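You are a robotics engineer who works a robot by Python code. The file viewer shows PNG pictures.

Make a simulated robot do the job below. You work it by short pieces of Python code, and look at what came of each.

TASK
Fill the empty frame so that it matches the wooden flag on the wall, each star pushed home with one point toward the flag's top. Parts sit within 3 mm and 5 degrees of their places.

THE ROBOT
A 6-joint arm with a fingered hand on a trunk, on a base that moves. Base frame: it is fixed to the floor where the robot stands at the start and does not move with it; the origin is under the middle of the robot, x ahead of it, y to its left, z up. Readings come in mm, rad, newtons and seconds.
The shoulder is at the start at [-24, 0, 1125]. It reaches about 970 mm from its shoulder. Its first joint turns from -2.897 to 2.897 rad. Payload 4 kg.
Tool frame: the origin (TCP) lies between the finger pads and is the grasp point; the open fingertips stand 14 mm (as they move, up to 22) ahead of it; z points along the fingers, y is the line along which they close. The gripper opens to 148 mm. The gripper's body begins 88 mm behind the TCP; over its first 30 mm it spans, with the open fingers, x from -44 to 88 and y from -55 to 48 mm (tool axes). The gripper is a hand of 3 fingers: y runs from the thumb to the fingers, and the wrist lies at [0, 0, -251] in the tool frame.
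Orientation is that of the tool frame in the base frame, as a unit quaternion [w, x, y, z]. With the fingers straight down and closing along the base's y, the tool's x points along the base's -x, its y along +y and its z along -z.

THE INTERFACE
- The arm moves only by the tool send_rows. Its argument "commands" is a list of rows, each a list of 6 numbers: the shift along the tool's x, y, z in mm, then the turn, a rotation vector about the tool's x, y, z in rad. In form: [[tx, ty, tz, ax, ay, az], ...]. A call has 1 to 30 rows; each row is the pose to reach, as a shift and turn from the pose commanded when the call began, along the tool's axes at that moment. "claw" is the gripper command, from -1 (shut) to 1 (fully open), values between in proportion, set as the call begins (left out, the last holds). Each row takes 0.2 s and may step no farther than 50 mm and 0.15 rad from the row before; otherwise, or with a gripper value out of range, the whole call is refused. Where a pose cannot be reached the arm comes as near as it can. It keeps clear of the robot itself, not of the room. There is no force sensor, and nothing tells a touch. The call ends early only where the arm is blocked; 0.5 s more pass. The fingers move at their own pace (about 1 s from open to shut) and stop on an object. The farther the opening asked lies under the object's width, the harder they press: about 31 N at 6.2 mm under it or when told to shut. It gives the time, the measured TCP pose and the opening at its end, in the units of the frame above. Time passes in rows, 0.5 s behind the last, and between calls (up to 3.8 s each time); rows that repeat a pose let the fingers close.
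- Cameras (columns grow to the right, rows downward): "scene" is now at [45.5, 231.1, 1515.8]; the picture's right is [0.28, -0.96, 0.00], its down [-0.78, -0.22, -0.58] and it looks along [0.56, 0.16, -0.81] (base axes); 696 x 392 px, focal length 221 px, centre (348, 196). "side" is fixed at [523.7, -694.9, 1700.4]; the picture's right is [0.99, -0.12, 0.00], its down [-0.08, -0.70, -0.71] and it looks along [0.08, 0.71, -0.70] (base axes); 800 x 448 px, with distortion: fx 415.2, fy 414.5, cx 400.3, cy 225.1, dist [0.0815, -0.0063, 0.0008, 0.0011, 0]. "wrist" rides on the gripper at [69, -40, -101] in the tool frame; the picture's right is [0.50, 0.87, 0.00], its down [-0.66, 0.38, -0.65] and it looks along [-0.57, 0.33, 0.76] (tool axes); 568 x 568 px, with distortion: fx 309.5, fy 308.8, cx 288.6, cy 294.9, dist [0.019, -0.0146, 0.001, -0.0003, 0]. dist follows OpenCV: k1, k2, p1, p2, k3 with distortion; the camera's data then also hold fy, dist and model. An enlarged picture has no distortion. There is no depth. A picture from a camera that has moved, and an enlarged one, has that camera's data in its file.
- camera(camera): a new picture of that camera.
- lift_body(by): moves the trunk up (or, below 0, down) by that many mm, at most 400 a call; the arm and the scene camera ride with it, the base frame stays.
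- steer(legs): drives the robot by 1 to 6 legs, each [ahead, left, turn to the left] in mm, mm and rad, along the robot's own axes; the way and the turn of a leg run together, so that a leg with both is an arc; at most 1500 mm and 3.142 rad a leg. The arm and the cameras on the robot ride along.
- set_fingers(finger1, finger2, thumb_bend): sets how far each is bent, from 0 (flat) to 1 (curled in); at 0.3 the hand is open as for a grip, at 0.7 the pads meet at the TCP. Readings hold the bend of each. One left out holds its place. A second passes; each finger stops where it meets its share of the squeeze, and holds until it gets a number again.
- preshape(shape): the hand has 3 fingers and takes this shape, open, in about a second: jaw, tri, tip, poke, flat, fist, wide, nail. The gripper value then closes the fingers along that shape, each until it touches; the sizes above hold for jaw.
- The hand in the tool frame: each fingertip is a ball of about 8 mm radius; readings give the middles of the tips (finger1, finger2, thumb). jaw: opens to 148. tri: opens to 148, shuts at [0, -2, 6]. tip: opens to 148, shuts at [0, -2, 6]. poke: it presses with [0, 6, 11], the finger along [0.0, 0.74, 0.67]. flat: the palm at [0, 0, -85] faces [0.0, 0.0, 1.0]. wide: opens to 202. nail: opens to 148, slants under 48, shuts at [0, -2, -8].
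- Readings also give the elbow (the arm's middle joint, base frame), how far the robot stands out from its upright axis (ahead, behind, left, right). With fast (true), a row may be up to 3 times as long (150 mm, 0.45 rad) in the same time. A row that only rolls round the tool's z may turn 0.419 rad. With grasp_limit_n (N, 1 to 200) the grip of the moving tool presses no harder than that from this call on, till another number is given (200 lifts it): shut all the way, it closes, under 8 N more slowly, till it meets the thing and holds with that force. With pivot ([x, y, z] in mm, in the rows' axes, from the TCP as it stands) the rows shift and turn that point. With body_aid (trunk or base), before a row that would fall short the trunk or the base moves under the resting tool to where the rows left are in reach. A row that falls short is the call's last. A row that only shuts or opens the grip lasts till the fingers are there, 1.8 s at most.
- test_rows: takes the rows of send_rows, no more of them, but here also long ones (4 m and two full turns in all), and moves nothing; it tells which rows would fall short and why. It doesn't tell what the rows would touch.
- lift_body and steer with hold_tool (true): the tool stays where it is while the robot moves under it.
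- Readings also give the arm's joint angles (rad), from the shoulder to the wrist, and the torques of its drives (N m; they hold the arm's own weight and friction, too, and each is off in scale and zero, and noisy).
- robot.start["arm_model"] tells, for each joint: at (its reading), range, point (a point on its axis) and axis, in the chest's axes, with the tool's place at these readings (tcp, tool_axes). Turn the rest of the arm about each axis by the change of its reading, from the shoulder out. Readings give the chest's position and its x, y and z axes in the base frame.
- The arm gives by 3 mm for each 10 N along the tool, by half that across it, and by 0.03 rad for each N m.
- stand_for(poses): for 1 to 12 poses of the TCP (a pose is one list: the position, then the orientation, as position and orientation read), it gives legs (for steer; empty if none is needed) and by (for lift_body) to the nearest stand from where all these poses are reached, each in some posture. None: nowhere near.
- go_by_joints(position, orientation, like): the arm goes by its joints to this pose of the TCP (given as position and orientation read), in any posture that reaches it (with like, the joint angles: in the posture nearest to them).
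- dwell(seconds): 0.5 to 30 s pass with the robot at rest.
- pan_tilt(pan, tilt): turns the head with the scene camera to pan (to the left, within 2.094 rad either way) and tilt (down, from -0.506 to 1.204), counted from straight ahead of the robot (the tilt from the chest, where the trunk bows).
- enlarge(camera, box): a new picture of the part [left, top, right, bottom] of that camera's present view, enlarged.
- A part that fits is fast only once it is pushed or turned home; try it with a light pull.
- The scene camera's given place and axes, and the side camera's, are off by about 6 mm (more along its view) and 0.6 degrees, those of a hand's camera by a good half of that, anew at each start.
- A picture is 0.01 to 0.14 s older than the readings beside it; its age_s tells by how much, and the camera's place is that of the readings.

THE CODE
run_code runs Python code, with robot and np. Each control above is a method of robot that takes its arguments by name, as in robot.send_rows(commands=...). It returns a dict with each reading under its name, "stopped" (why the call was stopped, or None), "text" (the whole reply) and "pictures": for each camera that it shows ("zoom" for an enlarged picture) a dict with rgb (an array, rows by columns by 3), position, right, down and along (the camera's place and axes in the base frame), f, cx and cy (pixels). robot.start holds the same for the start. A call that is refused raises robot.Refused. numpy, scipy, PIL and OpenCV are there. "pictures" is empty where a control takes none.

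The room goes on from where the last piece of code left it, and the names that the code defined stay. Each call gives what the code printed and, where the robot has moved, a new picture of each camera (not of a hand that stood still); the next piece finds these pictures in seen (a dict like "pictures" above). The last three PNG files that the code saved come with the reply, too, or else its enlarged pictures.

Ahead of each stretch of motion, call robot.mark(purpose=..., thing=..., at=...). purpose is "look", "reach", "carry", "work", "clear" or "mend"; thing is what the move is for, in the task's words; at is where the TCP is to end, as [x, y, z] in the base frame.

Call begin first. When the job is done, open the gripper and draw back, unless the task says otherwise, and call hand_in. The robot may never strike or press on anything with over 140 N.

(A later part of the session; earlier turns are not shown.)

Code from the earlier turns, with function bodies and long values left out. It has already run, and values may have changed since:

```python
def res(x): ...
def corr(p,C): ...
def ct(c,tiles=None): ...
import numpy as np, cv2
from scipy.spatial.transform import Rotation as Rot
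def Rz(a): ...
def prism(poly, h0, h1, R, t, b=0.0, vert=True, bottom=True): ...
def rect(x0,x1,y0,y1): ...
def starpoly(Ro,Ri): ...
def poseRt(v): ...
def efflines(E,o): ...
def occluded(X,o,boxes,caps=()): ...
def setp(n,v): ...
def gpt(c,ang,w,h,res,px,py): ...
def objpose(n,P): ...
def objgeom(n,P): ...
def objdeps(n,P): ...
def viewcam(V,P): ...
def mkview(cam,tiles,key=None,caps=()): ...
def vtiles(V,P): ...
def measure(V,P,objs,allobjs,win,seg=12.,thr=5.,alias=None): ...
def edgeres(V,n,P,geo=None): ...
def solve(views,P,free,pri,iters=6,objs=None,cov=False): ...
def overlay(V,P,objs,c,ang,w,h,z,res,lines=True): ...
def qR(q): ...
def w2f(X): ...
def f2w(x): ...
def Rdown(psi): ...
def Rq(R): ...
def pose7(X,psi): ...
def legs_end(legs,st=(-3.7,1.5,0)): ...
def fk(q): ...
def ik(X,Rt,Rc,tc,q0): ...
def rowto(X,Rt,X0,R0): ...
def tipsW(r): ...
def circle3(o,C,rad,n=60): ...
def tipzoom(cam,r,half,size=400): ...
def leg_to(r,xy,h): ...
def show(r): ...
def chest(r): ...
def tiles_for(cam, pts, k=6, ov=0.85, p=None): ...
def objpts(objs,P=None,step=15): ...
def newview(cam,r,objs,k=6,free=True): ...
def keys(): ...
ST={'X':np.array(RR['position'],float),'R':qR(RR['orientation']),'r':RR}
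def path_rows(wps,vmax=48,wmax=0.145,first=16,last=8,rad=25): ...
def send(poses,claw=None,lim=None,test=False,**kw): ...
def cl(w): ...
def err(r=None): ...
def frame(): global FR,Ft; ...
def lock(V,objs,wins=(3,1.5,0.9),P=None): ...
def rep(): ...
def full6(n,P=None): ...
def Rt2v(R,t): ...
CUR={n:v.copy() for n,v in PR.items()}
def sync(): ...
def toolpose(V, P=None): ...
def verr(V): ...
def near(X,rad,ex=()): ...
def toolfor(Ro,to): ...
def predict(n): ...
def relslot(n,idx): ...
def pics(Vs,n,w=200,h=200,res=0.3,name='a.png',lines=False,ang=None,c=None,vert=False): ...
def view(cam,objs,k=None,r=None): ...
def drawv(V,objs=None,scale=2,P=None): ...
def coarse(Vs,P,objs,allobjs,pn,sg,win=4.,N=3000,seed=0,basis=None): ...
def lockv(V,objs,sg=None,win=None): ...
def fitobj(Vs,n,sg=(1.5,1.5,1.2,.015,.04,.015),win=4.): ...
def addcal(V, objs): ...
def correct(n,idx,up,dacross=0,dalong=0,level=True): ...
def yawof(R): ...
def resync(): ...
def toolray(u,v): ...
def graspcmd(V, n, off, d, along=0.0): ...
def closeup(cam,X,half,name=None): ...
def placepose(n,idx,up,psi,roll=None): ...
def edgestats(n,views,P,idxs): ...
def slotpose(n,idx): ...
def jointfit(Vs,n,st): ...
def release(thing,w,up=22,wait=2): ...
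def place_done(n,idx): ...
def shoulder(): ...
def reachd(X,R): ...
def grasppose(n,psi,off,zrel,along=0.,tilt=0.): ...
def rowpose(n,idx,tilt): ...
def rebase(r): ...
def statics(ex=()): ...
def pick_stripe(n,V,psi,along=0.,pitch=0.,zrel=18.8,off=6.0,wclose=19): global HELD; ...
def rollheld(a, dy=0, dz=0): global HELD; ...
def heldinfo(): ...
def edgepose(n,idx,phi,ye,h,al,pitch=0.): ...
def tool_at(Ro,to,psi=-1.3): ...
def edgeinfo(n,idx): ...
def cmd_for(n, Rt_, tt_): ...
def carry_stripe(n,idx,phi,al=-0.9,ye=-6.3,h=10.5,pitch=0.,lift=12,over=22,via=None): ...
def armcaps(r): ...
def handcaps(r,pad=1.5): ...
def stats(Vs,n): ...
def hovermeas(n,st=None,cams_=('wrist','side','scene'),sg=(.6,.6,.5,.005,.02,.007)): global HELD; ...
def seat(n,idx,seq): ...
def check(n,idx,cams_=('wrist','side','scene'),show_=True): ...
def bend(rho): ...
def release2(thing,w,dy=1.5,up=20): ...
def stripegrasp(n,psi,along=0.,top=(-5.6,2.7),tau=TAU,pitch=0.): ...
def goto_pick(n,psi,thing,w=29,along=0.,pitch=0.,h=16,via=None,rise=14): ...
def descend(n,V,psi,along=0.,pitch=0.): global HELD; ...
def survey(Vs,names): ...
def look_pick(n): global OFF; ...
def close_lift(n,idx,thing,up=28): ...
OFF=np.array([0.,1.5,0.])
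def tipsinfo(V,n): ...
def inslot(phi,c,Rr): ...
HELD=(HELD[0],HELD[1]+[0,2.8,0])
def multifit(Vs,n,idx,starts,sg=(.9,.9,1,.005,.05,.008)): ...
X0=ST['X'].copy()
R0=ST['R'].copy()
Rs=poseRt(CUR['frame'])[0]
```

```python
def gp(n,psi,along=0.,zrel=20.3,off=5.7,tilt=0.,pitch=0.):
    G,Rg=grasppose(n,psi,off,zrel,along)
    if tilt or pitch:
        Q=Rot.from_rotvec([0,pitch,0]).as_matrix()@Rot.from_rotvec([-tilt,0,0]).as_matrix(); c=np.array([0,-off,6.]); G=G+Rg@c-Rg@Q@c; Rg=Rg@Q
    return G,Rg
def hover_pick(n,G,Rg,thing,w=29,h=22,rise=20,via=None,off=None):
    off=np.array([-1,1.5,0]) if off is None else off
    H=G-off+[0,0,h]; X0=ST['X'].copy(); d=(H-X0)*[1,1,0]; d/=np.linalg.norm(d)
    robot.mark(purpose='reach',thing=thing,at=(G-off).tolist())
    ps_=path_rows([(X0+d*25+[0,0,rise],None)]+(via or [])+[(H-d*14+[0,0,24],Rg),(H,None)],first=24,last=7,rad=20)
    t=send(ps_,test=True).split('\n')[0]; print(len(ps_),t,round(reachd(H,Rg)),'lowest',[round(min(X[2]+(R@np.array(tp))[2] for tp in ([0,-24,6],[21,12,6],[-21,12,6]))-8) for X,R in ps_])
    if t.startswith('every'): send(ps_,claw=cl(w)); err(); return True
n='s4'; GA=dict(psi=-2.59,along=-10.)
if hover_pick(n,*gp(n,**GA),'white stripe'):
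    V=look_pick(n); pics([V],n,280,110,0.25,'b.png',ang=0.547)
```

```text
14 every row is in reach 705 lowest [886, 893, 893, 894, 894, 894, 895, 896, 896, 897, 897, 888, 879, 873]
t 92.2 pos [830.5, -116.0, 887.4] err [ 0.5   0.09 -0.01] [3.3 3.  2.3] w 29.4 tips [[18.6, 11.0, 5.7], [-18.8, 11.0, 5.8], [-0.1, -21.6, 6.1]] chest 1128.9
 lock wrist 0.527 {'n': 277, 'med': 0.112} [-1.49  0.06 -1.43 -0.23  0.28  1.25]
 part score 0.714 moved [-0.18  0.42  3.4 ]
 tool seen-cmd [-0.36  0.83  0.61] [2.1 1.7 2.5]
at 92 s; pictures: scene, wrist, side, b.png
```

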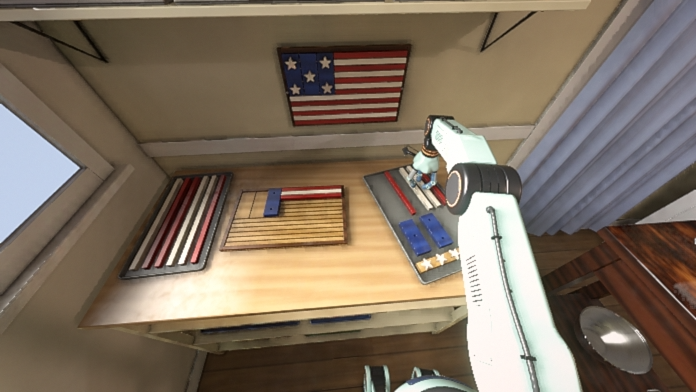

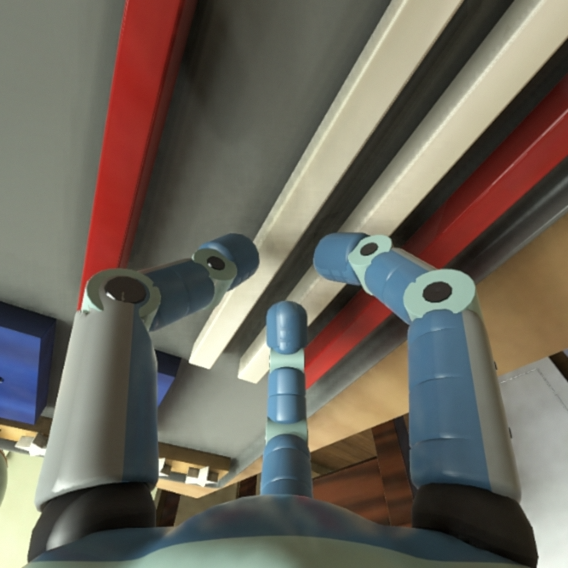

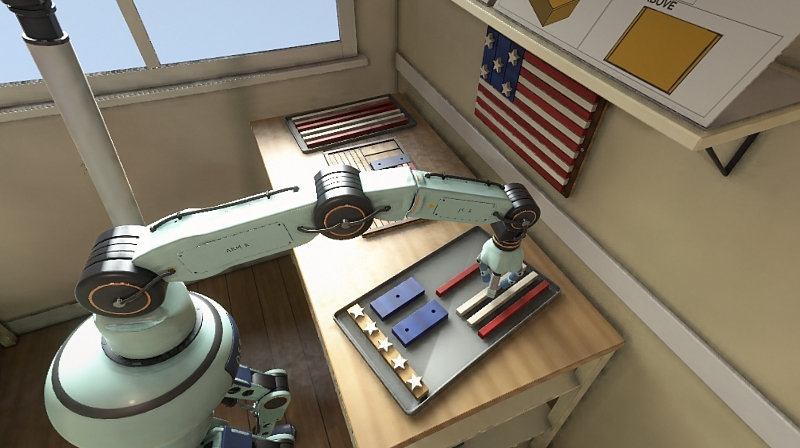

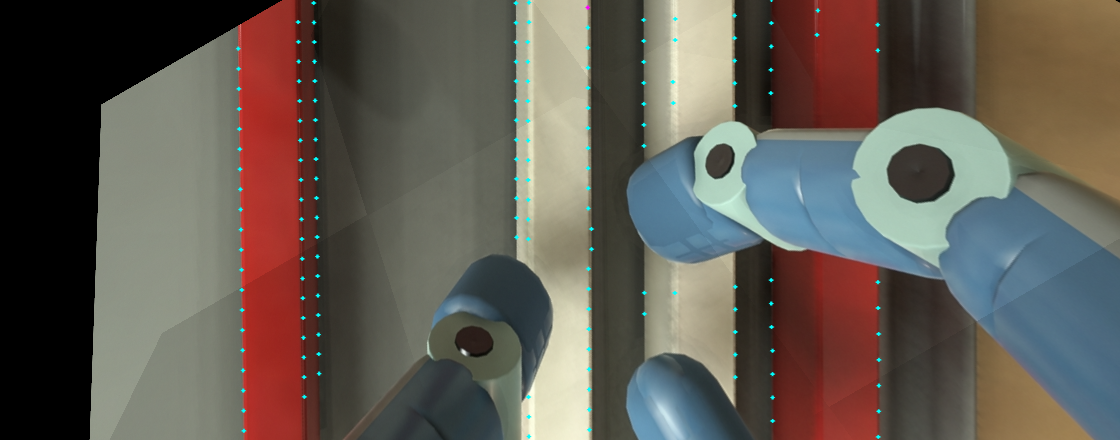

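```python
def down_close_lift(n,idx,V,G,Rg,thing,up=28,wclose=19,lim=10):
    global HELD
    e,a=V['verr']; Gc=G-e; Rc=Rot.from_rotvec(-0.6*a).as_matrix()@Rg
    send(path_rows([(Gc+[0,0,9],Rc),(Gc,None)],first=12,last=6,rad=3)); err()
    r=send([(ST['X'],ST['R'])]*3,claw=cl(wclose),lim=lim); err()
    CUR[n]=full6(n,CUR); Ro,to=poseRt(CUR[n]); HELD=(Rg.T@Ro,Rg.T@(to-G))
    robot.mark(purpose='carry',thing=thing,at=(slotpose(n,idx)[1]+[0,0,26]).tolist())
    X0=ST['X'].copy(); r=send([(X0+[0,0,6],ST['R']),(X0+[0,0,16],ST['R']),(X0+[0,0,up],ST['R'])]); err()
    Vs=hovermeas(n,statics([n]),sg=(1,1.3,1.2,.012,.09,.015)); heldinfo(); tipsinfo(Vs[0],n); return Vs
Vs=down_close_lift(n,4,V,*gp(n,**GA),'white stripe')
pics(Vs,n,110,280,0.3,'b.png',ang=0.547)
closeup('side',CUR[n][:3]+[0,0,9],40,'a.png')
```

```text
t 93.3 pos [829.2, -115.1, 865.1] err [-0.01 -0.08  0.3 ] [2.6 3.5 2.8] w 29.4 tips [[18.6, 11.0, 5.7], [-18.8, 11.0, 5.8], [-0.1, -21.6, 6.1]] chest 1128.9
t 94.4 pos [829.2, -115.2, 865.1] err [-0.01 -0.18  0.3 ] [5.1 2.1 0.4] w 23.0 tips [[7.4, 8.1, 2.4], [-8.9, 7.9, 1.9], [-0.6, -18.8, 5.4]] chest 1128.9
t 95.4 pos [828.9, -113.2, 892.5] err [-0.31  1.82 -0.3 ] [5.1 2.1 2.8] w 22.8 tips [[7.4, 8.1, 2.4], [-7.8, 8.4, 3.4], [-0.6, -18.8, 5.4]] chest 1128.9
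 lock wrist 0.541 {'n': 290, 'med': 0.098} [-1.15  0.17  0.33  0.08 -0.71  1.3 ]
 lock side 0.602 {'n': 962, 'med': 0.123} [-0.3   0.17 -0.08  0.22  0.42  0.28]
 lock scene 0.661 {'n': 1574, 'med': 0.222} [ 1.27  0.35  0.5   0.57 -0.64  1.04]
 fit s4 0.654 0.167 [116, 44, 50] moved [  0.04  -1.59   1.07  -2.42 -68.39  -0.82] sd [0.09 0.08 0.1  0.56 6.67 1.03]
 joint 0.166 sd [0.09 0.08 0.1  0.56 6.57 1.03] [0.14, 0.16, 0.31]
 tool seen-cmd [0.37 1.79 0.73] [3.6 1.2 0.7]
 in hand: roll -0.073 pitch -0.003 yaw 0.002 top centre [ 9.1 -5.7  1.1]
 tips from the top centre (along, toward fingers, up): [array([ 1.7, 13.6, -2.3]), array([16.9, 13.9, -3.2]), array([  9.7, -13.4,  -3.3])]
at 95 s; pictures: scene, wrist, side, b.png, a.png
```

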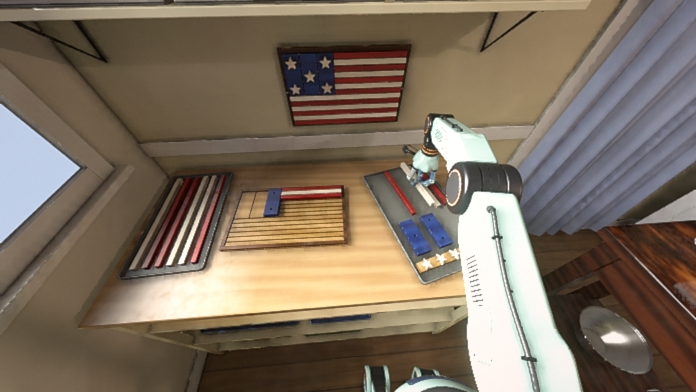

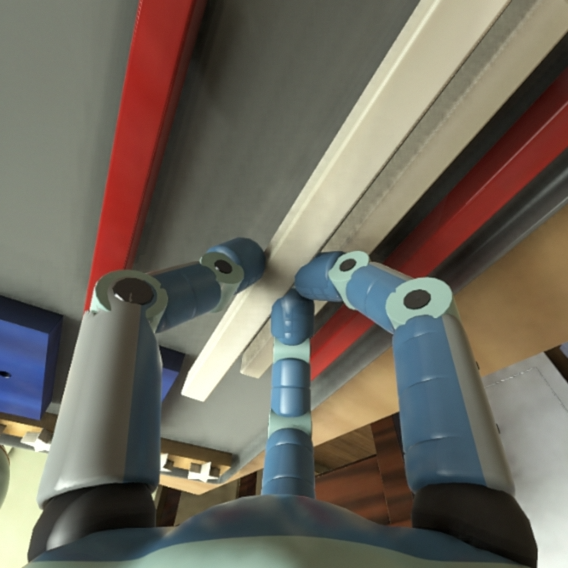

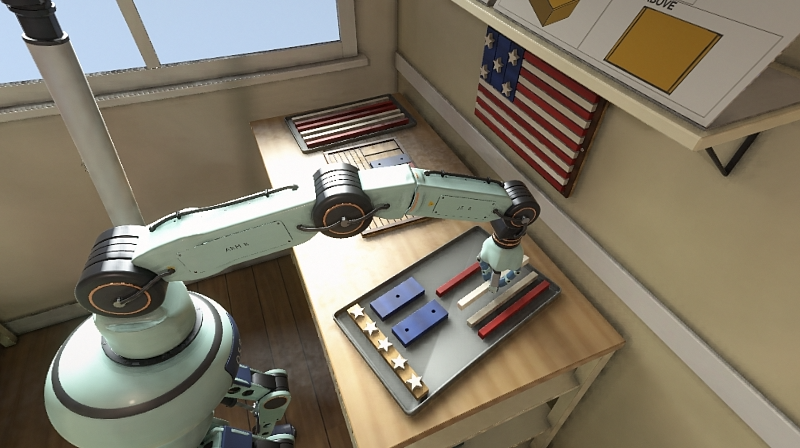

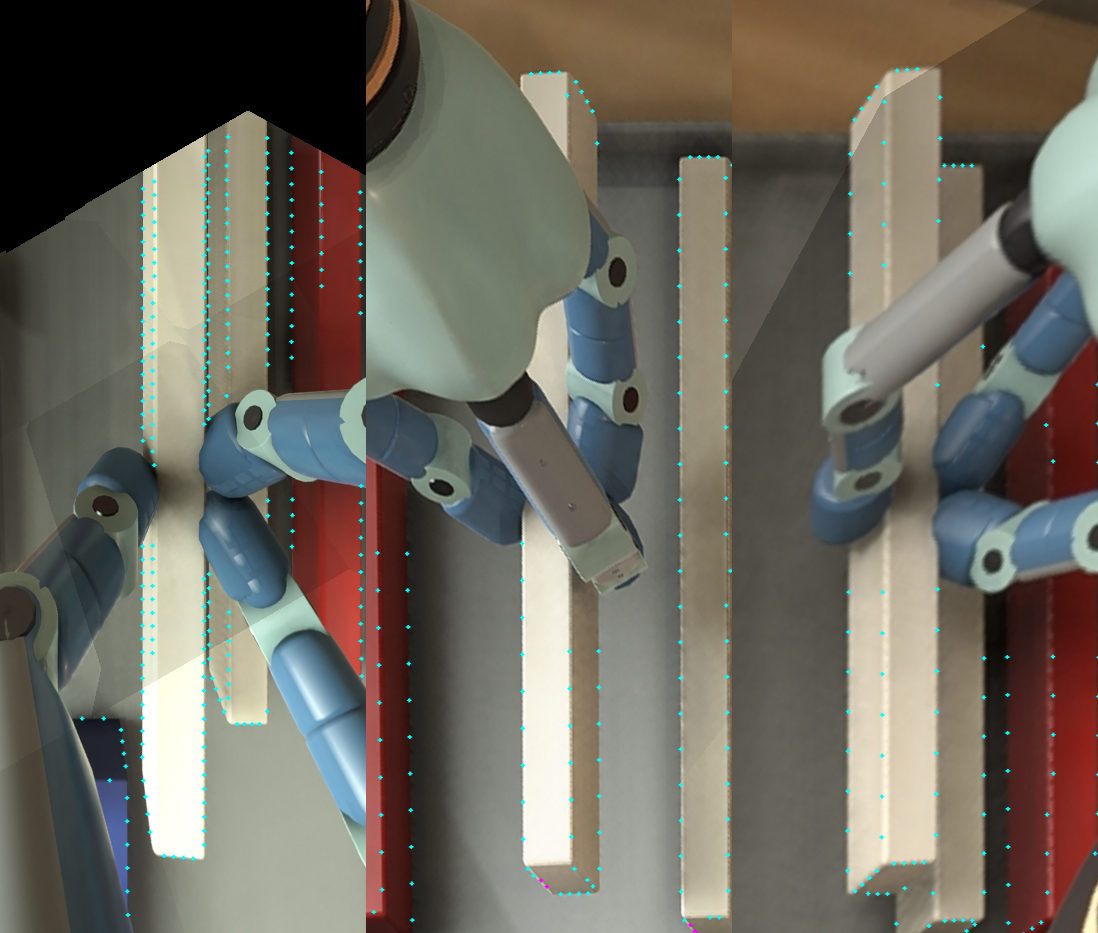

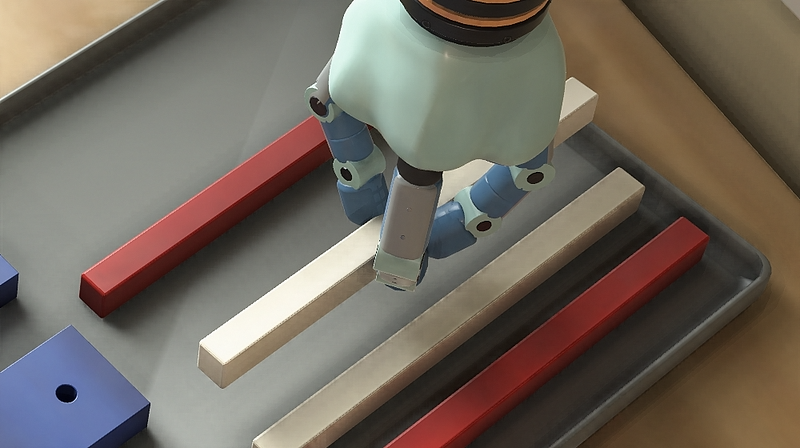

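```python
def zippose(n,idx,phi,pitch,y,h,al,yaw=0.):
    Rs,ts=slotpose(n,idx); L=CUR['sd'][2 if n[0]=='s' else 3]/2*np.sign(pitch)
    Rr=Rz(yaw)@Rot.from_rotvec([0,pitch,0]).as_matrix()@Rot.from_rotvec([phi,0,0]).as_matrix()
    return Rs@Rr, ts+Rs@(np.array([L+al,y,h])-Rr@[L,0,0])
def zipinfo(n,idx):
    Rs,ts=slotpose(n,idx); Ro,to=poseRt(CUR[n])
    if (Rs.T@Ro)[0,0]<0: Ro=Ro@Rz(np.pi)
    L=CUR['sd'][2 if n[0]=='s' else 3]/2; Rr=Rs.T@Ro; c=Rs.T@(to-ts); phi=np.arctan2(-Rr[1,2],Rr[2,2]); phi=np.arctan2(Rr[2,1],Rr[2,2])
    print(' roll %.3f pitch %.3f; bottom centre line: left'%(phi,-Rr[2,0]),(c+Rr@[-L,0,0]+[L,0,0]).round(2),'mid',c.round(2),'right',(c+Rr@[L,0,0]-[L,0,0]).round(2)); return phi,c,Rr
def carry_zip(n,idx,zp,lift=12,over=22,via=None,off=None,go=True):
    off=np.array([0,1.5,0]) if off is None else off
    X1,R1=tool_at(*zippose(n,idx,*zp)); X1=X1-off; X0=ST['X'].copy(); d=(X1-X0)*[1,1,0]; d/=np.linalg.norm(d)
    ps_=path_rows([(X0+d*10+[0,0,lift],None)]+(via or [])+[(X1+[0,0,over],R1),(X1,None)],first=14,last=5,vmax=44,wmax=0.135,rad=15)
    t=send(ps_,test=True).split('\n')[0]; print(len(ps_),t,round(reachd(X1,R1)))
    if t.startswith('every') and go: send(ps_); err(); return True
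for zp in [(0.08,0.10,-0.5,9.5,-2.5),(0.05,0.10,0,0.7,0)]:
    X1,R1=tool_at(*zippose(n,4,*zp)); print(round(reachd(X1-[0,1.5,0],R1)), send([(X1-[0,1.5,0],R1)],test=True)[:200])
if carry_zip(n,4,(0.08,0.10,-0.5,9.5,-2.5)):
    Vs=hovermeas(n); zipinfo(n,4); heldinfo(); tipsinfo(Vs[0],n)
    pics(Vs,n,280,70,0.2,'b.png',vert=True); closeup('side',f2w([200,57,12]),16,'a.png')
```

```text
713 every row is in reach
fingertips at the last pose, as now bent (base frame): [[684.0, 292.0, 889.0], [689.0, 277.0, 887.0], [661.0, 278.0, 885.0]]
719 every row is in reach
fingertips at the last pose, as now bent (base frame): [[686.0, 290.0, 880.0], [690.0, 275.0, 878.0], [662.0, 276.0, 877.0]]
15 every row is in reach 713
t 98.9 pos [677.5, 281.6, 890.8] err [-2.4  -0.64 -0.17] [1.1 2.8 0.5] w 22.1 tips [[7.4, 8.1, 2.4], [-7.1, 8.3, 2.4], [-0.6, -19.0, 5.9]] chest 1128.9
 lock wrist 0.536 {'n': 576, 'med': 0.073} [-0.07  0.04 -0.16 -0.85 -2.46 -4.93]
 lock side 0.661 {'n': 875, 'med': 0.141} [ 0.42 -0.13 -0.02  0.14  0.3  -1.06]
 lock scene 0.646 {'n': 1033, 'med': 0.073} [ 0.51 -1.45  1.39 -0.98 -0.45 -1.88]
 fit s4 0.669 0.216 [131, 52, 49] moved [-0.8   1.38  0.84  7.5  -4.2   8.74] sd [0.07 0.12 0.1  0.67 6.41 1.13]
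 joint 0.086 sd [0.07 0.12 0.11 0.71 6.2  1.15] [0.1, 0.21, 0.15]
 tool seen-cmd [-0.41  0.91 -0.33] [-0.4  4.6  2.8]
 roll 0.074 pitch 0.092; bottom centre line: left [-2.4  -2.73 32.81] mid [-2.91 -1.58 21.87] right [-3.42 -0.42 10.93]
 in hand: roll -0.070 pitch 0.006 yaw -0.006 top centre [10.8 -6.   0.4]
 tips from the top centre (along, toward fingers, up): [array([ 3.4, 13.9, -3. ]), array([17.9, 14. , -3.1]), array([ 11.3, -13.4,  -4.6])]
at 99 s; pictures: scene, wrist, side, b.png, a.png
```

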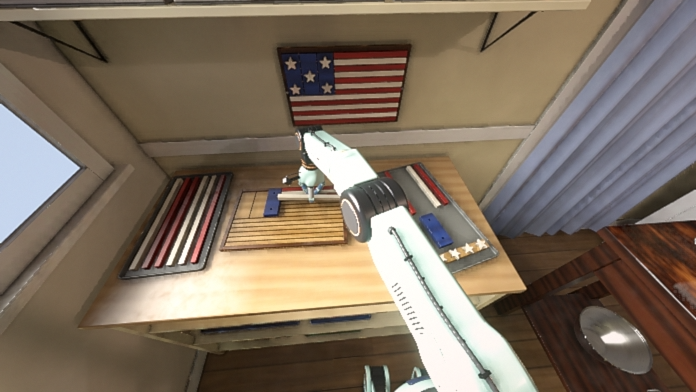

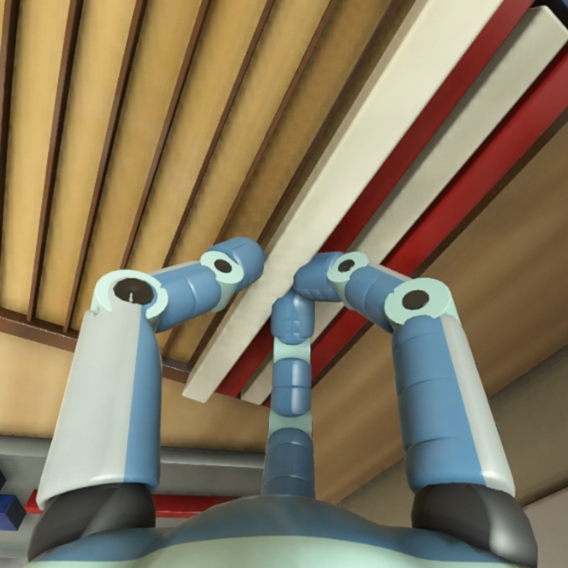

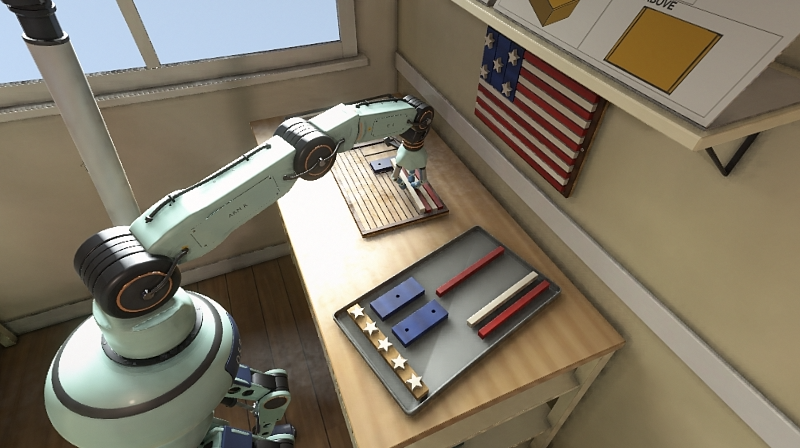

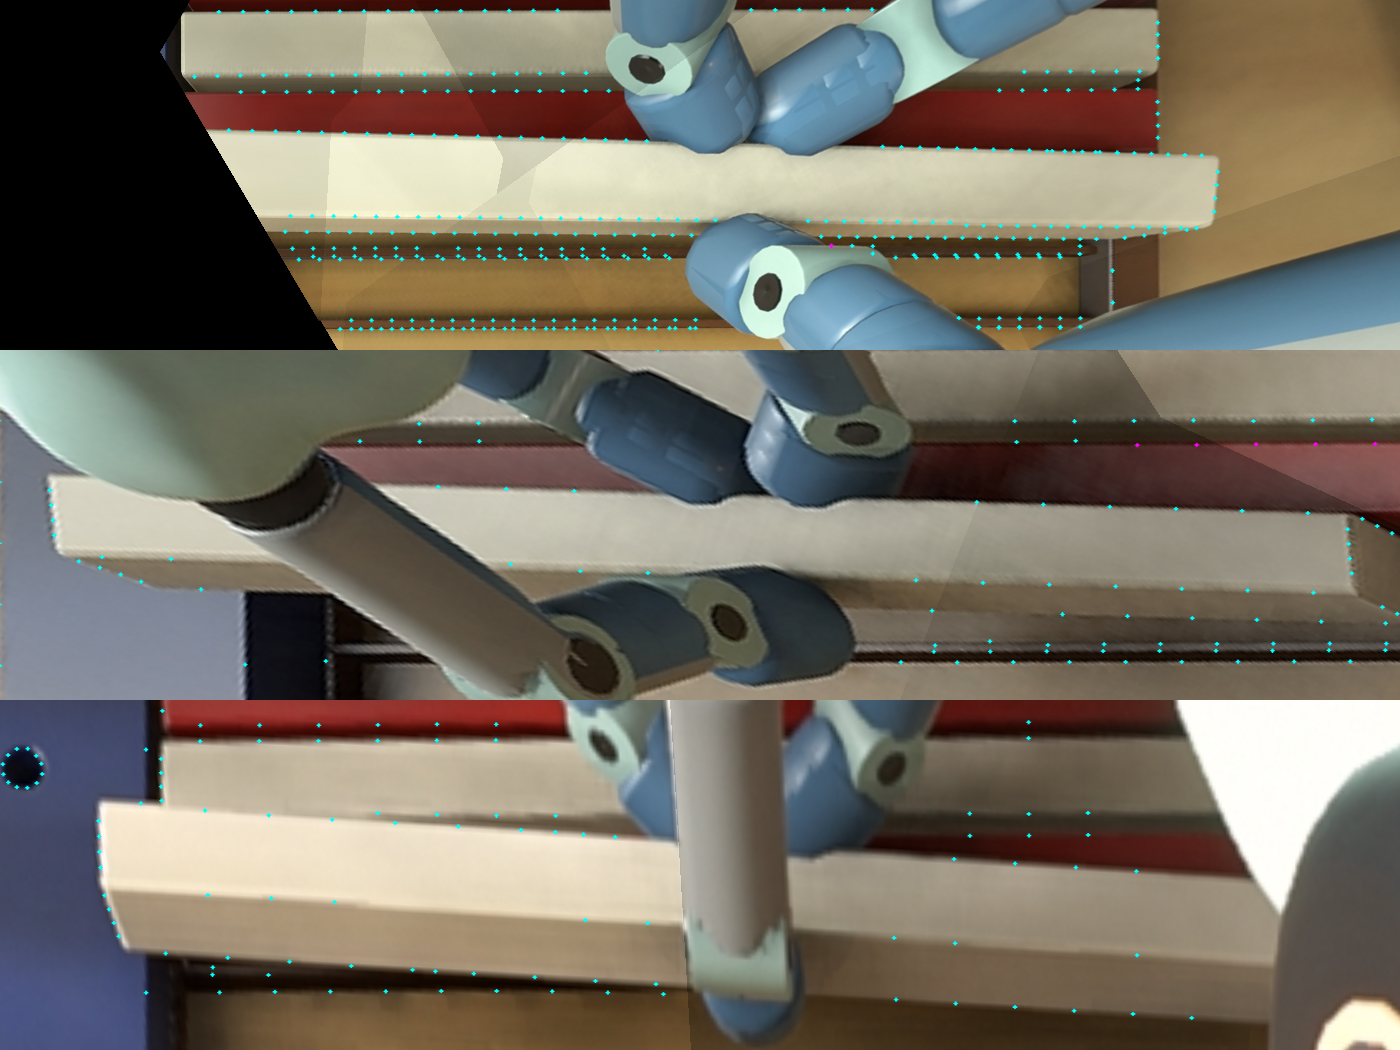

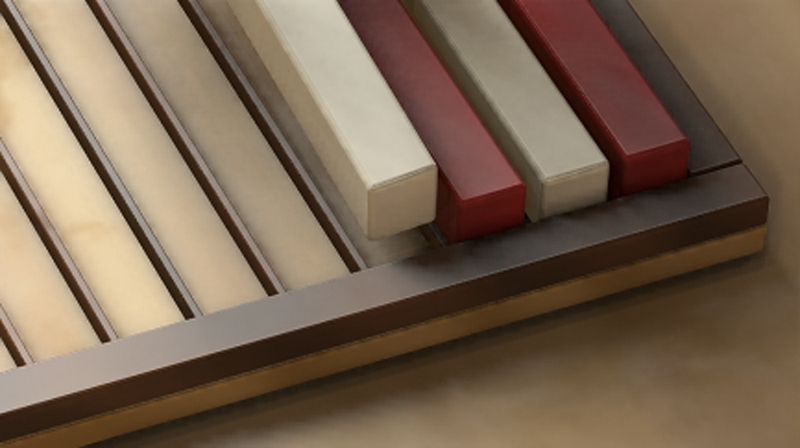

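```python
def zipmove(n,idx,seq):
    rows=[cmd_for(n,*zippose(n,idx,*s)) for s in seq]; r=send(rows); err()
zipmove(n,4,[(0.07,0.098,0,7,-2),(0.06,0.098,0,3,-1),(0.05,0.098,0,0.7,0.2)])
Vs=hovermeas(n); zipinfo(n,4); heldinfo(); tipsinfo(Vs[0],n)
pics(Vs,n,280,70,0.2,'b.png',vert=True); closeup('side',f2w([200,57,12]),16,'a.png')
```

```text
t 99.8 pos [681.3, 279.9, 881.1] err [-1.45  0.81 -0.09] [-0.3 -1.6 -1. ] w 21.5 tips [[7.4, 8.1, 2.4], [-7.1, 8.3, 2.4], [-0.6, -19.0, 5.9]] chest 1128.9
 lock wrist 0.556 {'n': 552, 'med': 0.07} [-0.8   0.32 -0.46  2.22 -1.43 -3.45]
 lock side 0.653 {'n': 815, 'med': 0.138} [ 0.41 -0.13 -0.01  0.14  0.32 -0.98]
 lock scene 0.649 {'n': 1017, 'med': 0.073} [ 0.58 -1.37  1.26 -0.81 -0.32 -1.79]
 fit s4 0.7 0.088 [131, 44, 40] moved [-0.11  0.27  0.48 -7.53  0.06  9.73] sd [0.07 0.12 0.11 0.7  6.09 1.25]
 joint 0.084 sd [0.08 0.13 0.11 0.77 6.09 1.31] [0.04, 0.14, 0.09]
 tool seen-cmd [ 0.06  1.69 -0.19] [-2.9 -1.4  1.9]
 roll 0.054 pitch 0.084; bottom centre line: left [ 0.39  1.65 22.81] mid [-0.04  0.72 12.83] right [-0.46 -0.21  2.85]
 in hand: roll -0.070 pitch 0.015 yaw 0.002 top centre [11.2 -6.  -0. ]
 tips from the top centre (along, toward fingers, up): [array([ 3.8, 13.9, -3.5]), array([18.3, 14.2, -3.7]), array([ 11.8, -13.3,  -5.2])]
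at 100 s; pictures: scene, wrist, side, b.png, a.png
```

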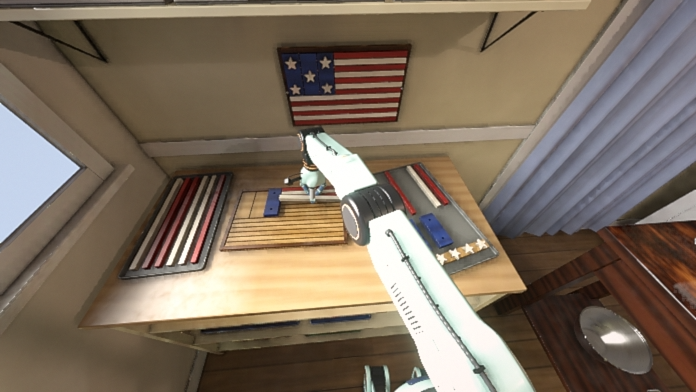

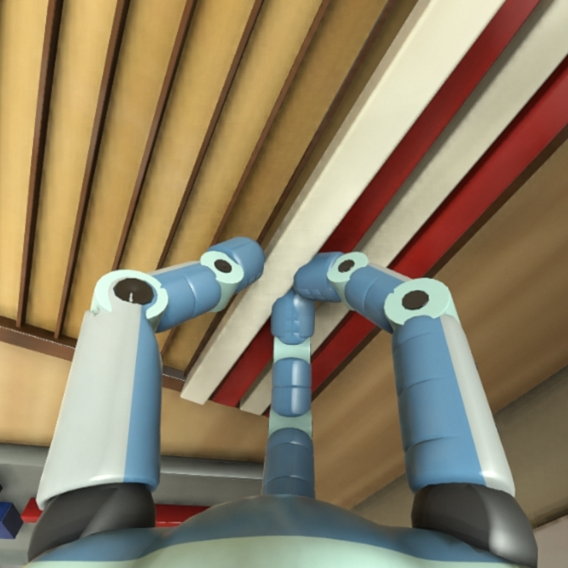

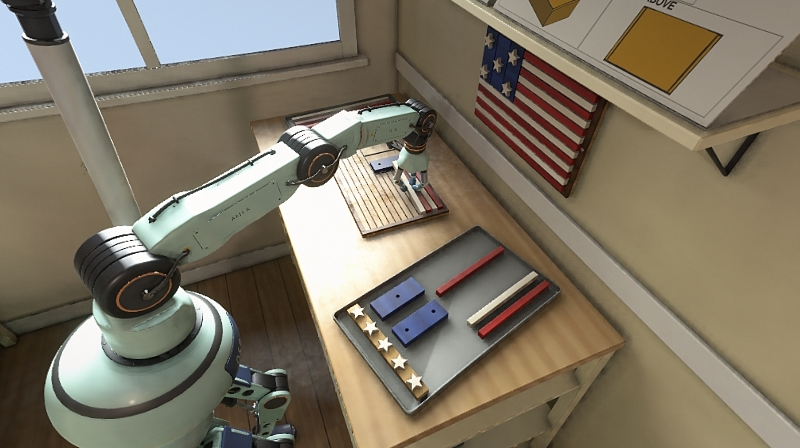

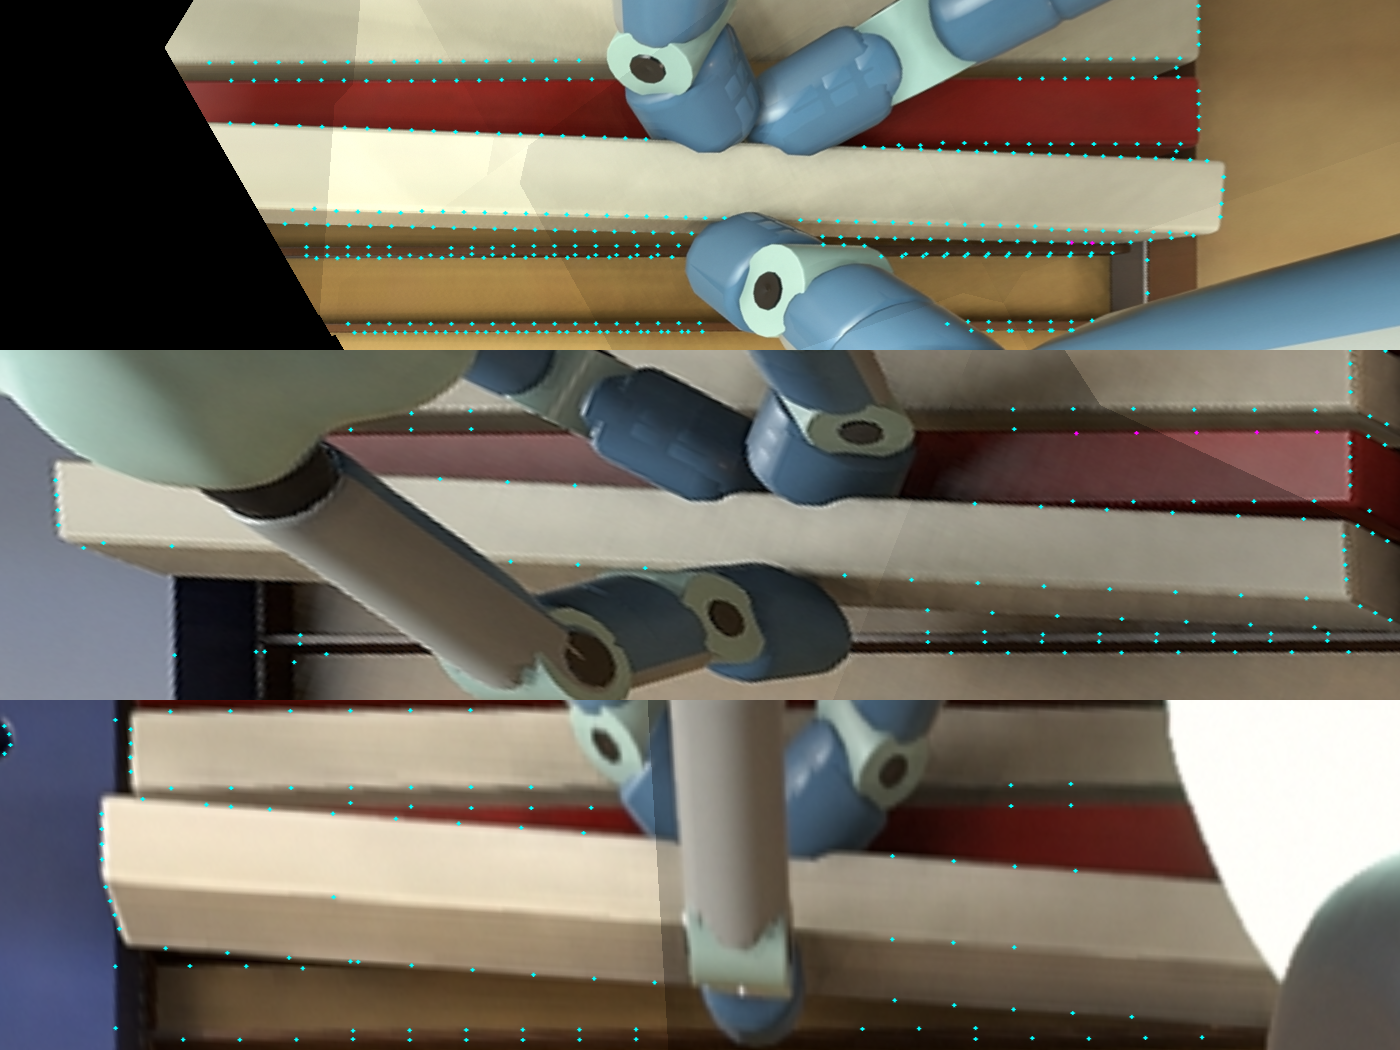

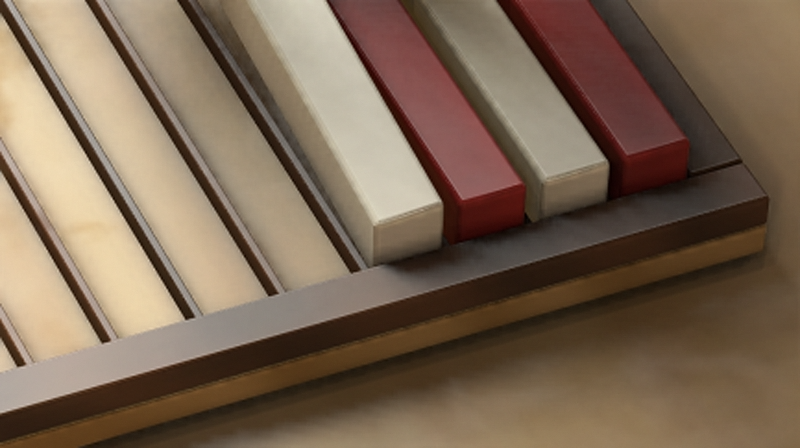

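```python
zipmove(n,4,[(0.054,0.088,-0.1,1.0,0.0,-0.004)])
def release3(thing,w=29,up=14):
    X0=ST['X'].copy(); R0_=ST['R'].copy()
    robot.mark(purpose='clear',thing=thing,at=(X0+[0,0,up]).tolist())
    r=send([(X0,R0_),(X0+[0,0,1],R0_),(X0+[0,0,6],R0_),(X0+[0,0,up],R0_)],claw=cl(w)); err()
release3('white stripe')
Vs=check(n,4); closeup('side',f2w([200,57,12]),16,'a.png')
```

```text
t 100.3 pos [681.2, 280.3, 878.0] err [-1.4   1.81 -1.7 ] [ 7.5 -0.9  2.2] w 21.5 tips [[7.4, 8.1, 2.4], [-7.2, 8.0, 2.3], [-0.6, -19.0, 5.9]] chest 1129.8
t 102.2 pos [681.4, 277.4, 892.8] err [-1.2  -1.09 -0.9 ] [ 3.5 -2.9  2.1] w 29.5 tips [[19.5, 10.9, 6.4], [-25.1, 14.7, 8.6], [0.1, -22.1, 6.2]] chest 1129.8
 lock wrist 0.58 {'n': 617, 'med': 0.077} [ 0.58 -0.54 -0.48  0.08 -1.45 -2.75]
 lock side 0.645 {'n': 872, 'med': 0.137} [ 0.39 -0.12 -0.05  0.15  0.33 -1.02]
 lock scene 0.662 {'n': 1044, 'med': 0.072} [ 0.55 -1.38  1.22 -0.89 -0.36 -1.79]
 fit s4 0.787 0.161 [107, 40, 36] moved [ 0.06  0.76 -0.1  -1.75 -7.95  3.12] sd [0.08 0.13 0.11 0.66 7.18 1.38]
 in slot axes: along,across,up [-0.72  0.26 -0.1 ] roll,pitch,yaw mrad [ 7.9 -3.1 -1.8]
at 102 s; pictures: scene, wrist, side, b.png, a.png
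```

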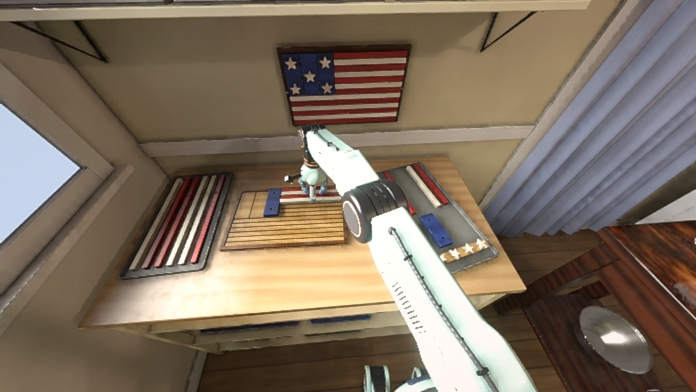

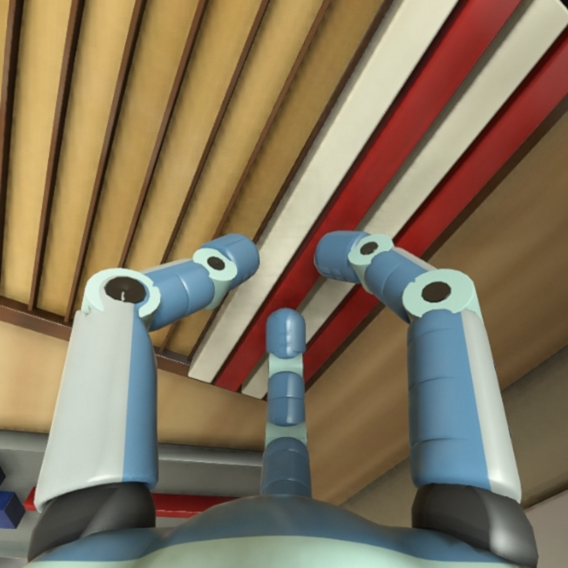

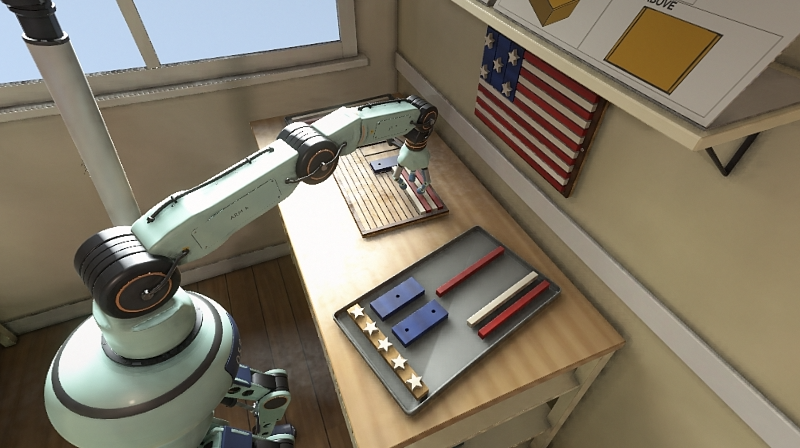

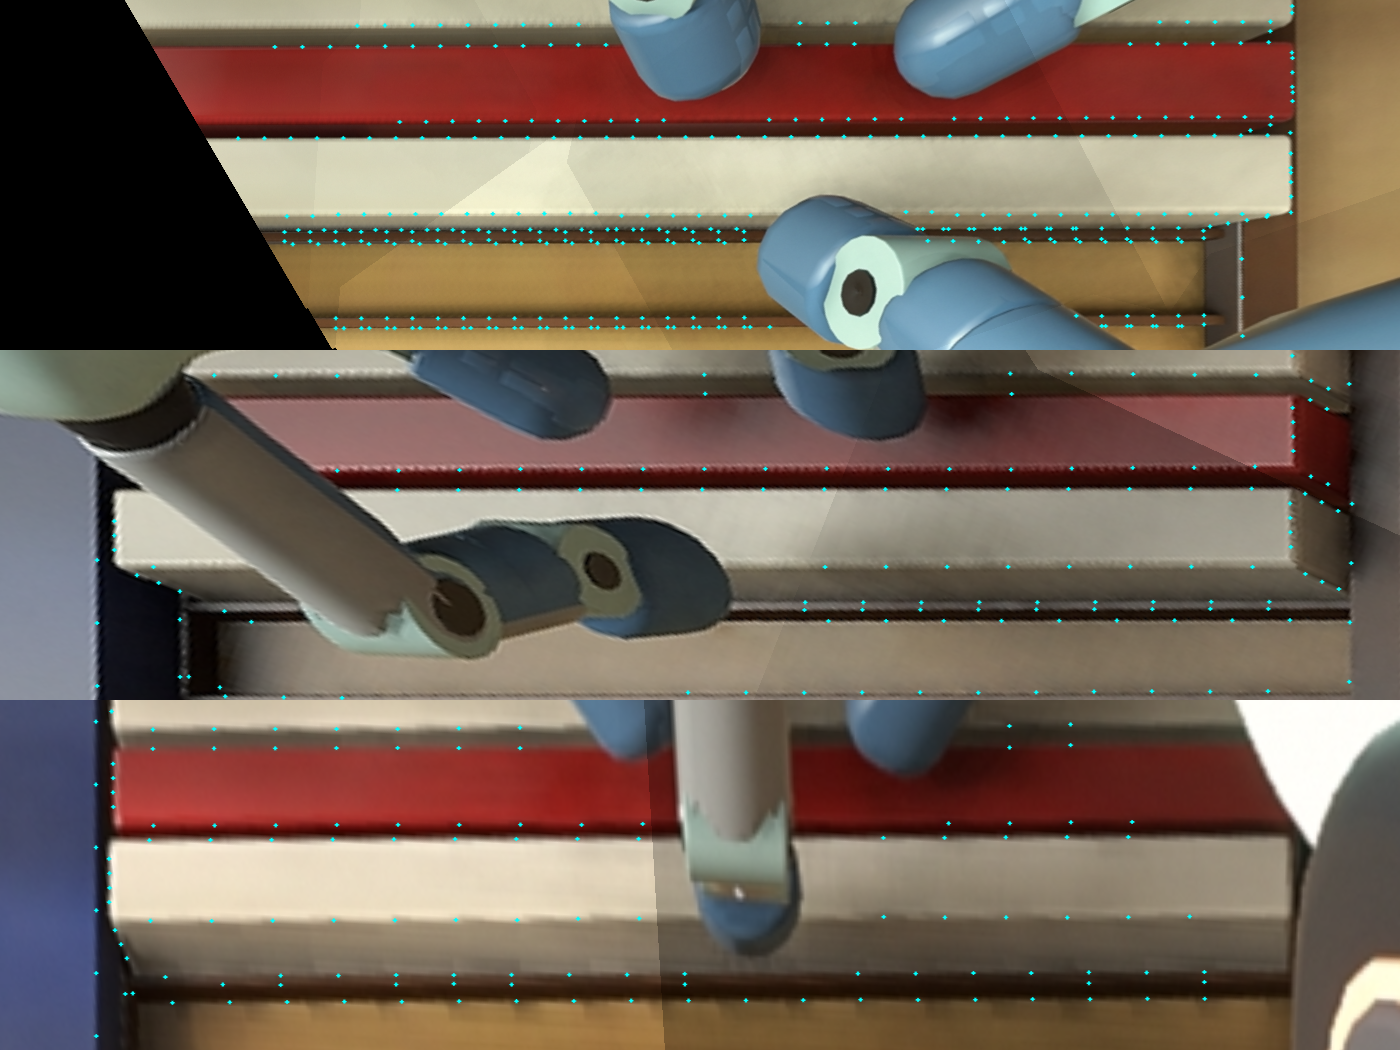

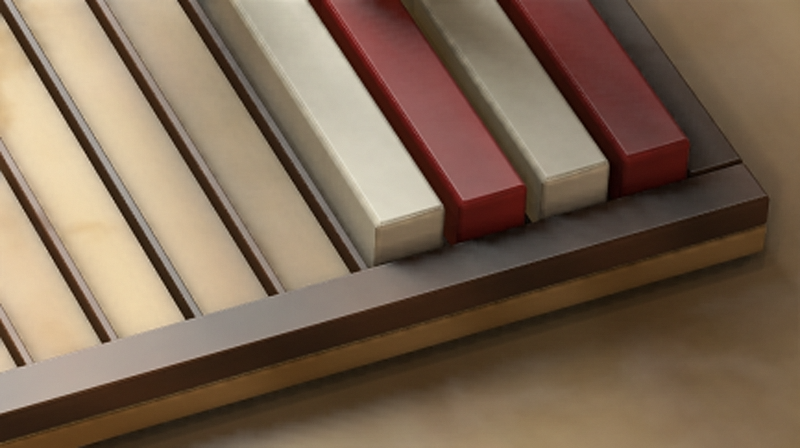

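```python
place_done('s4',4)
n='s3'; GA=dict(psi=-2.59,along=0.)
if hover_pick(n,*gp(n,**GA),'red stripe',w=34,rise=10):
    V=look_pick(n); pics([V],n,110,280,0.3,'b.png',ang=0.547)
```

```text
13 every row is in reach 686 lowest [885, 888, 889, 890, 891, 892, 894, 895, 896, 897, 888, 879, 873]
t 105.2 pos [801.0, -48.8, 886.4] err [ 0.19 -0.03 -1.01] [0.  0.  4.6] w 33.9 tips [[20.8, 12.9, 5.6], [-20.5, 12.0, 5.4], [0.2, -24.8, 5.9]] chest 1129.8
 lock wrist 0.614 {'n': 273, 'med': 0.084} [-1.22 -0.96  0.33 -0.87  1.31 -1.41]
 part score 0.585 moved [ 0.05  0.33 -0.21]
 tool seen-cmd [-0.43  2.34 -0.24] [-1.1 -1.3  4.9]
at 105 s; pictures: scene, wrist, side, b.png
```

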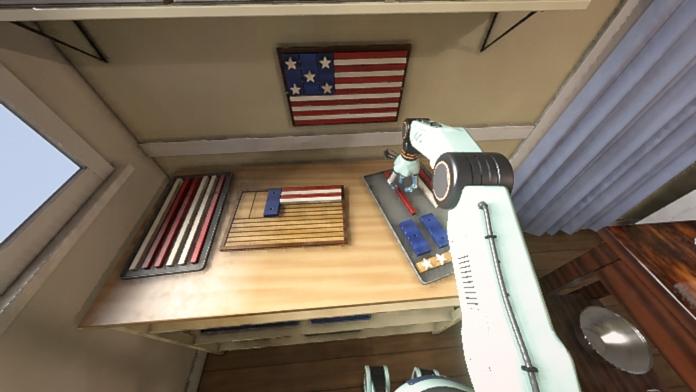

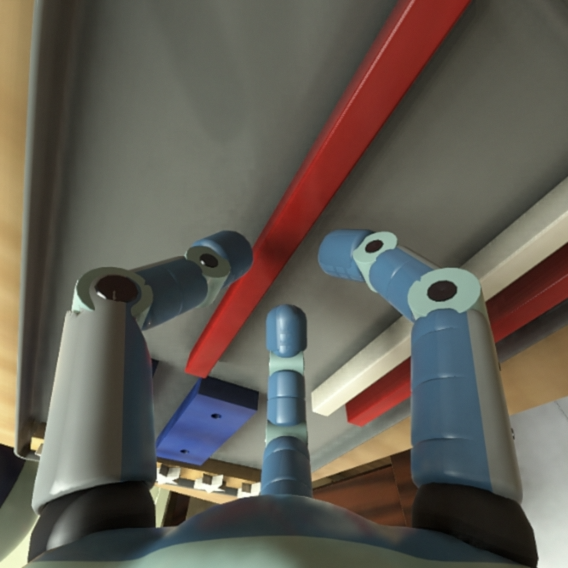

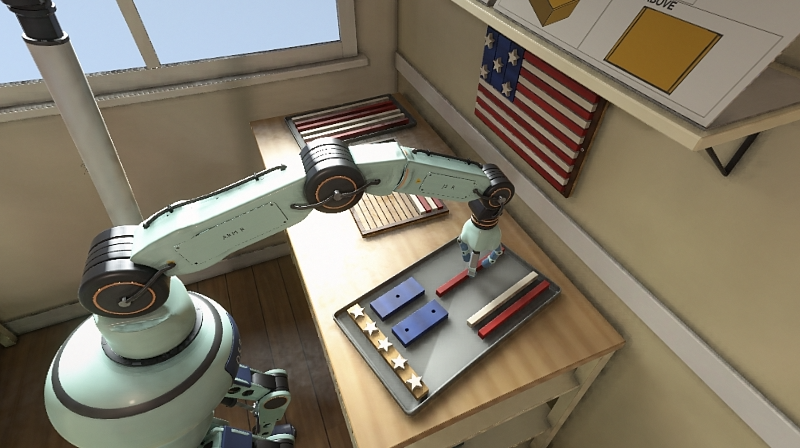

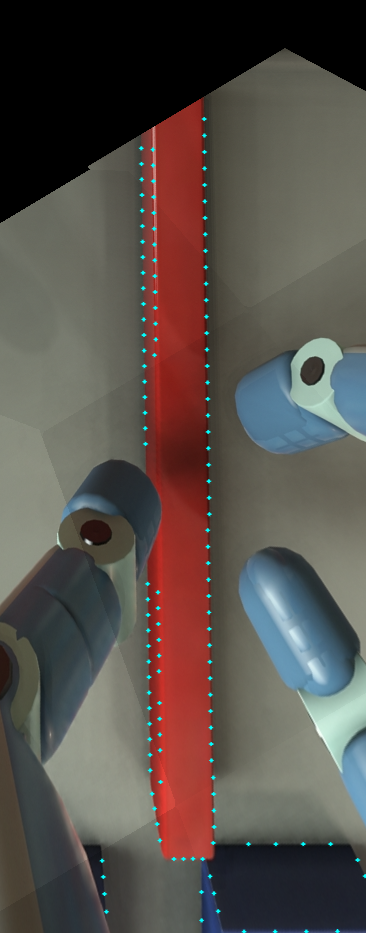

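```python
def down_close(n,V,G,Rg,wclose=19,lim=10):
    global HELD
    e,a=V['verr']; Gc=G-e; Rc=Rot.from_rotvec(-0.6*a).as_matrix()@Rg
    send(path_rows([(Gc+[0,0,9],Rc),(Gc,None)],first=12,last=6,rad=3)); err()
    r=send([(ST['X'],ST['R'])]*3,claw=cl(wclose),lim=lim); err()
    CUR[n]=full6(n,CUR); Ro,to=poseRt(CUR[n]); R,t=Rg.T@Ro,Rg.T@(to-G)
    # as it settles in the pinch (seen with s4)
    top=t+18*R[:,2]; up=np.array([0,np.sin(-0.07),-np.cos(-0.07)]); Q=Rot.align_vectors([up],[R[:,2]])[0].as_matrix()
    R=Q@R; top=np.array([top[0]+0.3,-5.9,top[2]-1.7]); HELD=(R,top-18*R[:,2])
    tp=np.array(r['fingertips']); gap=tp[:2,1].mean()-tp[2,1]; print(' gap',round(gap,1)); return 25<gap<29.5
def carry2(n,idx,zp,thing,lift=40,over=22,via=None,off=None):
    off=np.array([0,1.3,0]) if off is None else off
    X1,R1=tool_at(*zippose(n,idx,*zp)); X1=X1-off; X0=ST['X'].copy(); d=(X1-X0)*[1,1,0]; d/=np.linalg.norm(d)
    robot.mark(purpose='carry',thing=thing,at=(X1-[0,0,9]).tolist())
    ps_=path_rows([(X0+[0,0,lift*.55],None),(X0+d*12+[0,0,lift],None)]+(via or [])+[(X1+[0,0,over],R1),(X1,None)],first=7,last=5,vmax=44,wmax=0.135,rad=12)
    t=send(ps_,test=True).split('\n')[0]; print(len(ps_),t,round(reachd(X1,R1)))
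    if t.startswith('every'): send(ps_); err(); return True
def hoverlook(n,idx,end=200,sg=(.9,1,.9,.01,.04,.01)):
    Vs=hovermeas(n,sg=sg); zipinfo(n,idx); heldinfo(); tipsinfo(Vs[0],n)
    pics(Vs,n,280 if n[0]=='s' else 440,70,0.2 if n[0]=='s' else 0.3,'b.png',vert=True); closeup('side',f2w([end,(7-idx)*19,12]),16,'a.png'); return Vs
if down_close(n,V,*gp(n,**GA)) and carry2(n,5,(0.07,0.095,-0.5,9.5,-2.5),'red stripe'):
    Vs=hoverlook(n,5)
```

```text
t 106.2 pos [800.4, -49.6, 864.9] err [ 0.11 -0.31 -0.75] [-0.7 -0.8  3.4] w 33.9 tips [[20.8, 12.9, 5.6], [-20.5, 12.0, 5.4], [0.2, -24.8, 5.9]] chest 1129.8
t 107.6 pos [800.4, -49.6, 865.1] err [ 0.11 -0.31 -0.55] [-0.7 -0.8  3.4] w 21.7 tips [[6.4, 7.7, 2.6], [-7.8, 8.0, 2.6], [0.2, -19.3, 5.4]] chest 1129.8
 gap 27.2
16 every row is in reach 702
t 111.1 pos [659.3, 286.7, 890.5] err [-0.28  0.66 -0.18] [1.5 4.3 0.3] w 21.9 tips [[6.7, 8.3, 2.4], [-7.8, 8.0, 2.6], [0.2, -19.3, 5.4]] chest 1129.8
 lock wrist 0.559 {'n': 630, 'med': 0.071} [ 0.26 -1.19 -0.83  0.32 -0.38 -3.11]
 lock side 0.665 {'n': 931, 'med': 0.144} [ 0.42 -0.15 -0.04  0.09  0.33 -1.14]
 lock scene 0.633 {'n': 972, 'med': 0.073} [ 0.58 -1.24  1.38 -0.8  -0.43 -1.8 ]
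 fit s3 0.532 0.08 [136, 54, 35] moved [ -0.16   0.59  -0.43  -0.94  20.08 -18.93] sd [0.08 0.13 0.13 0.78 7.24 1.34]
 joint 0.085 sd [0.09 0.14 0.14 0.8  7.29 1.36] [0.04, 0.17, 0.22]
 tool seen-cmd [ 0.56  2.24 -0.5 ] [-1.2  6.2  1.4]
 roll 0.044 pitch 0.115; bottom centre line: left [-2.55  0.23 33.43] mid [-3.33  0.17 19.86] right [-4.11  0.11  6.3 ]
 in hand: roll -0.051 pitch -0.019 yaw 0.001 top centre [ 0.5 -5.6  1. ]
 tips from the top centre (along, toward fingers, up): [array([-6.2, 13.8, -2.2]), array([ 8.3, 13.5, -2.1]), array([  0.4, -14. ,  -3.7])]
at 111 s; pictures: scene, wrist, side, b.png, a.png
```

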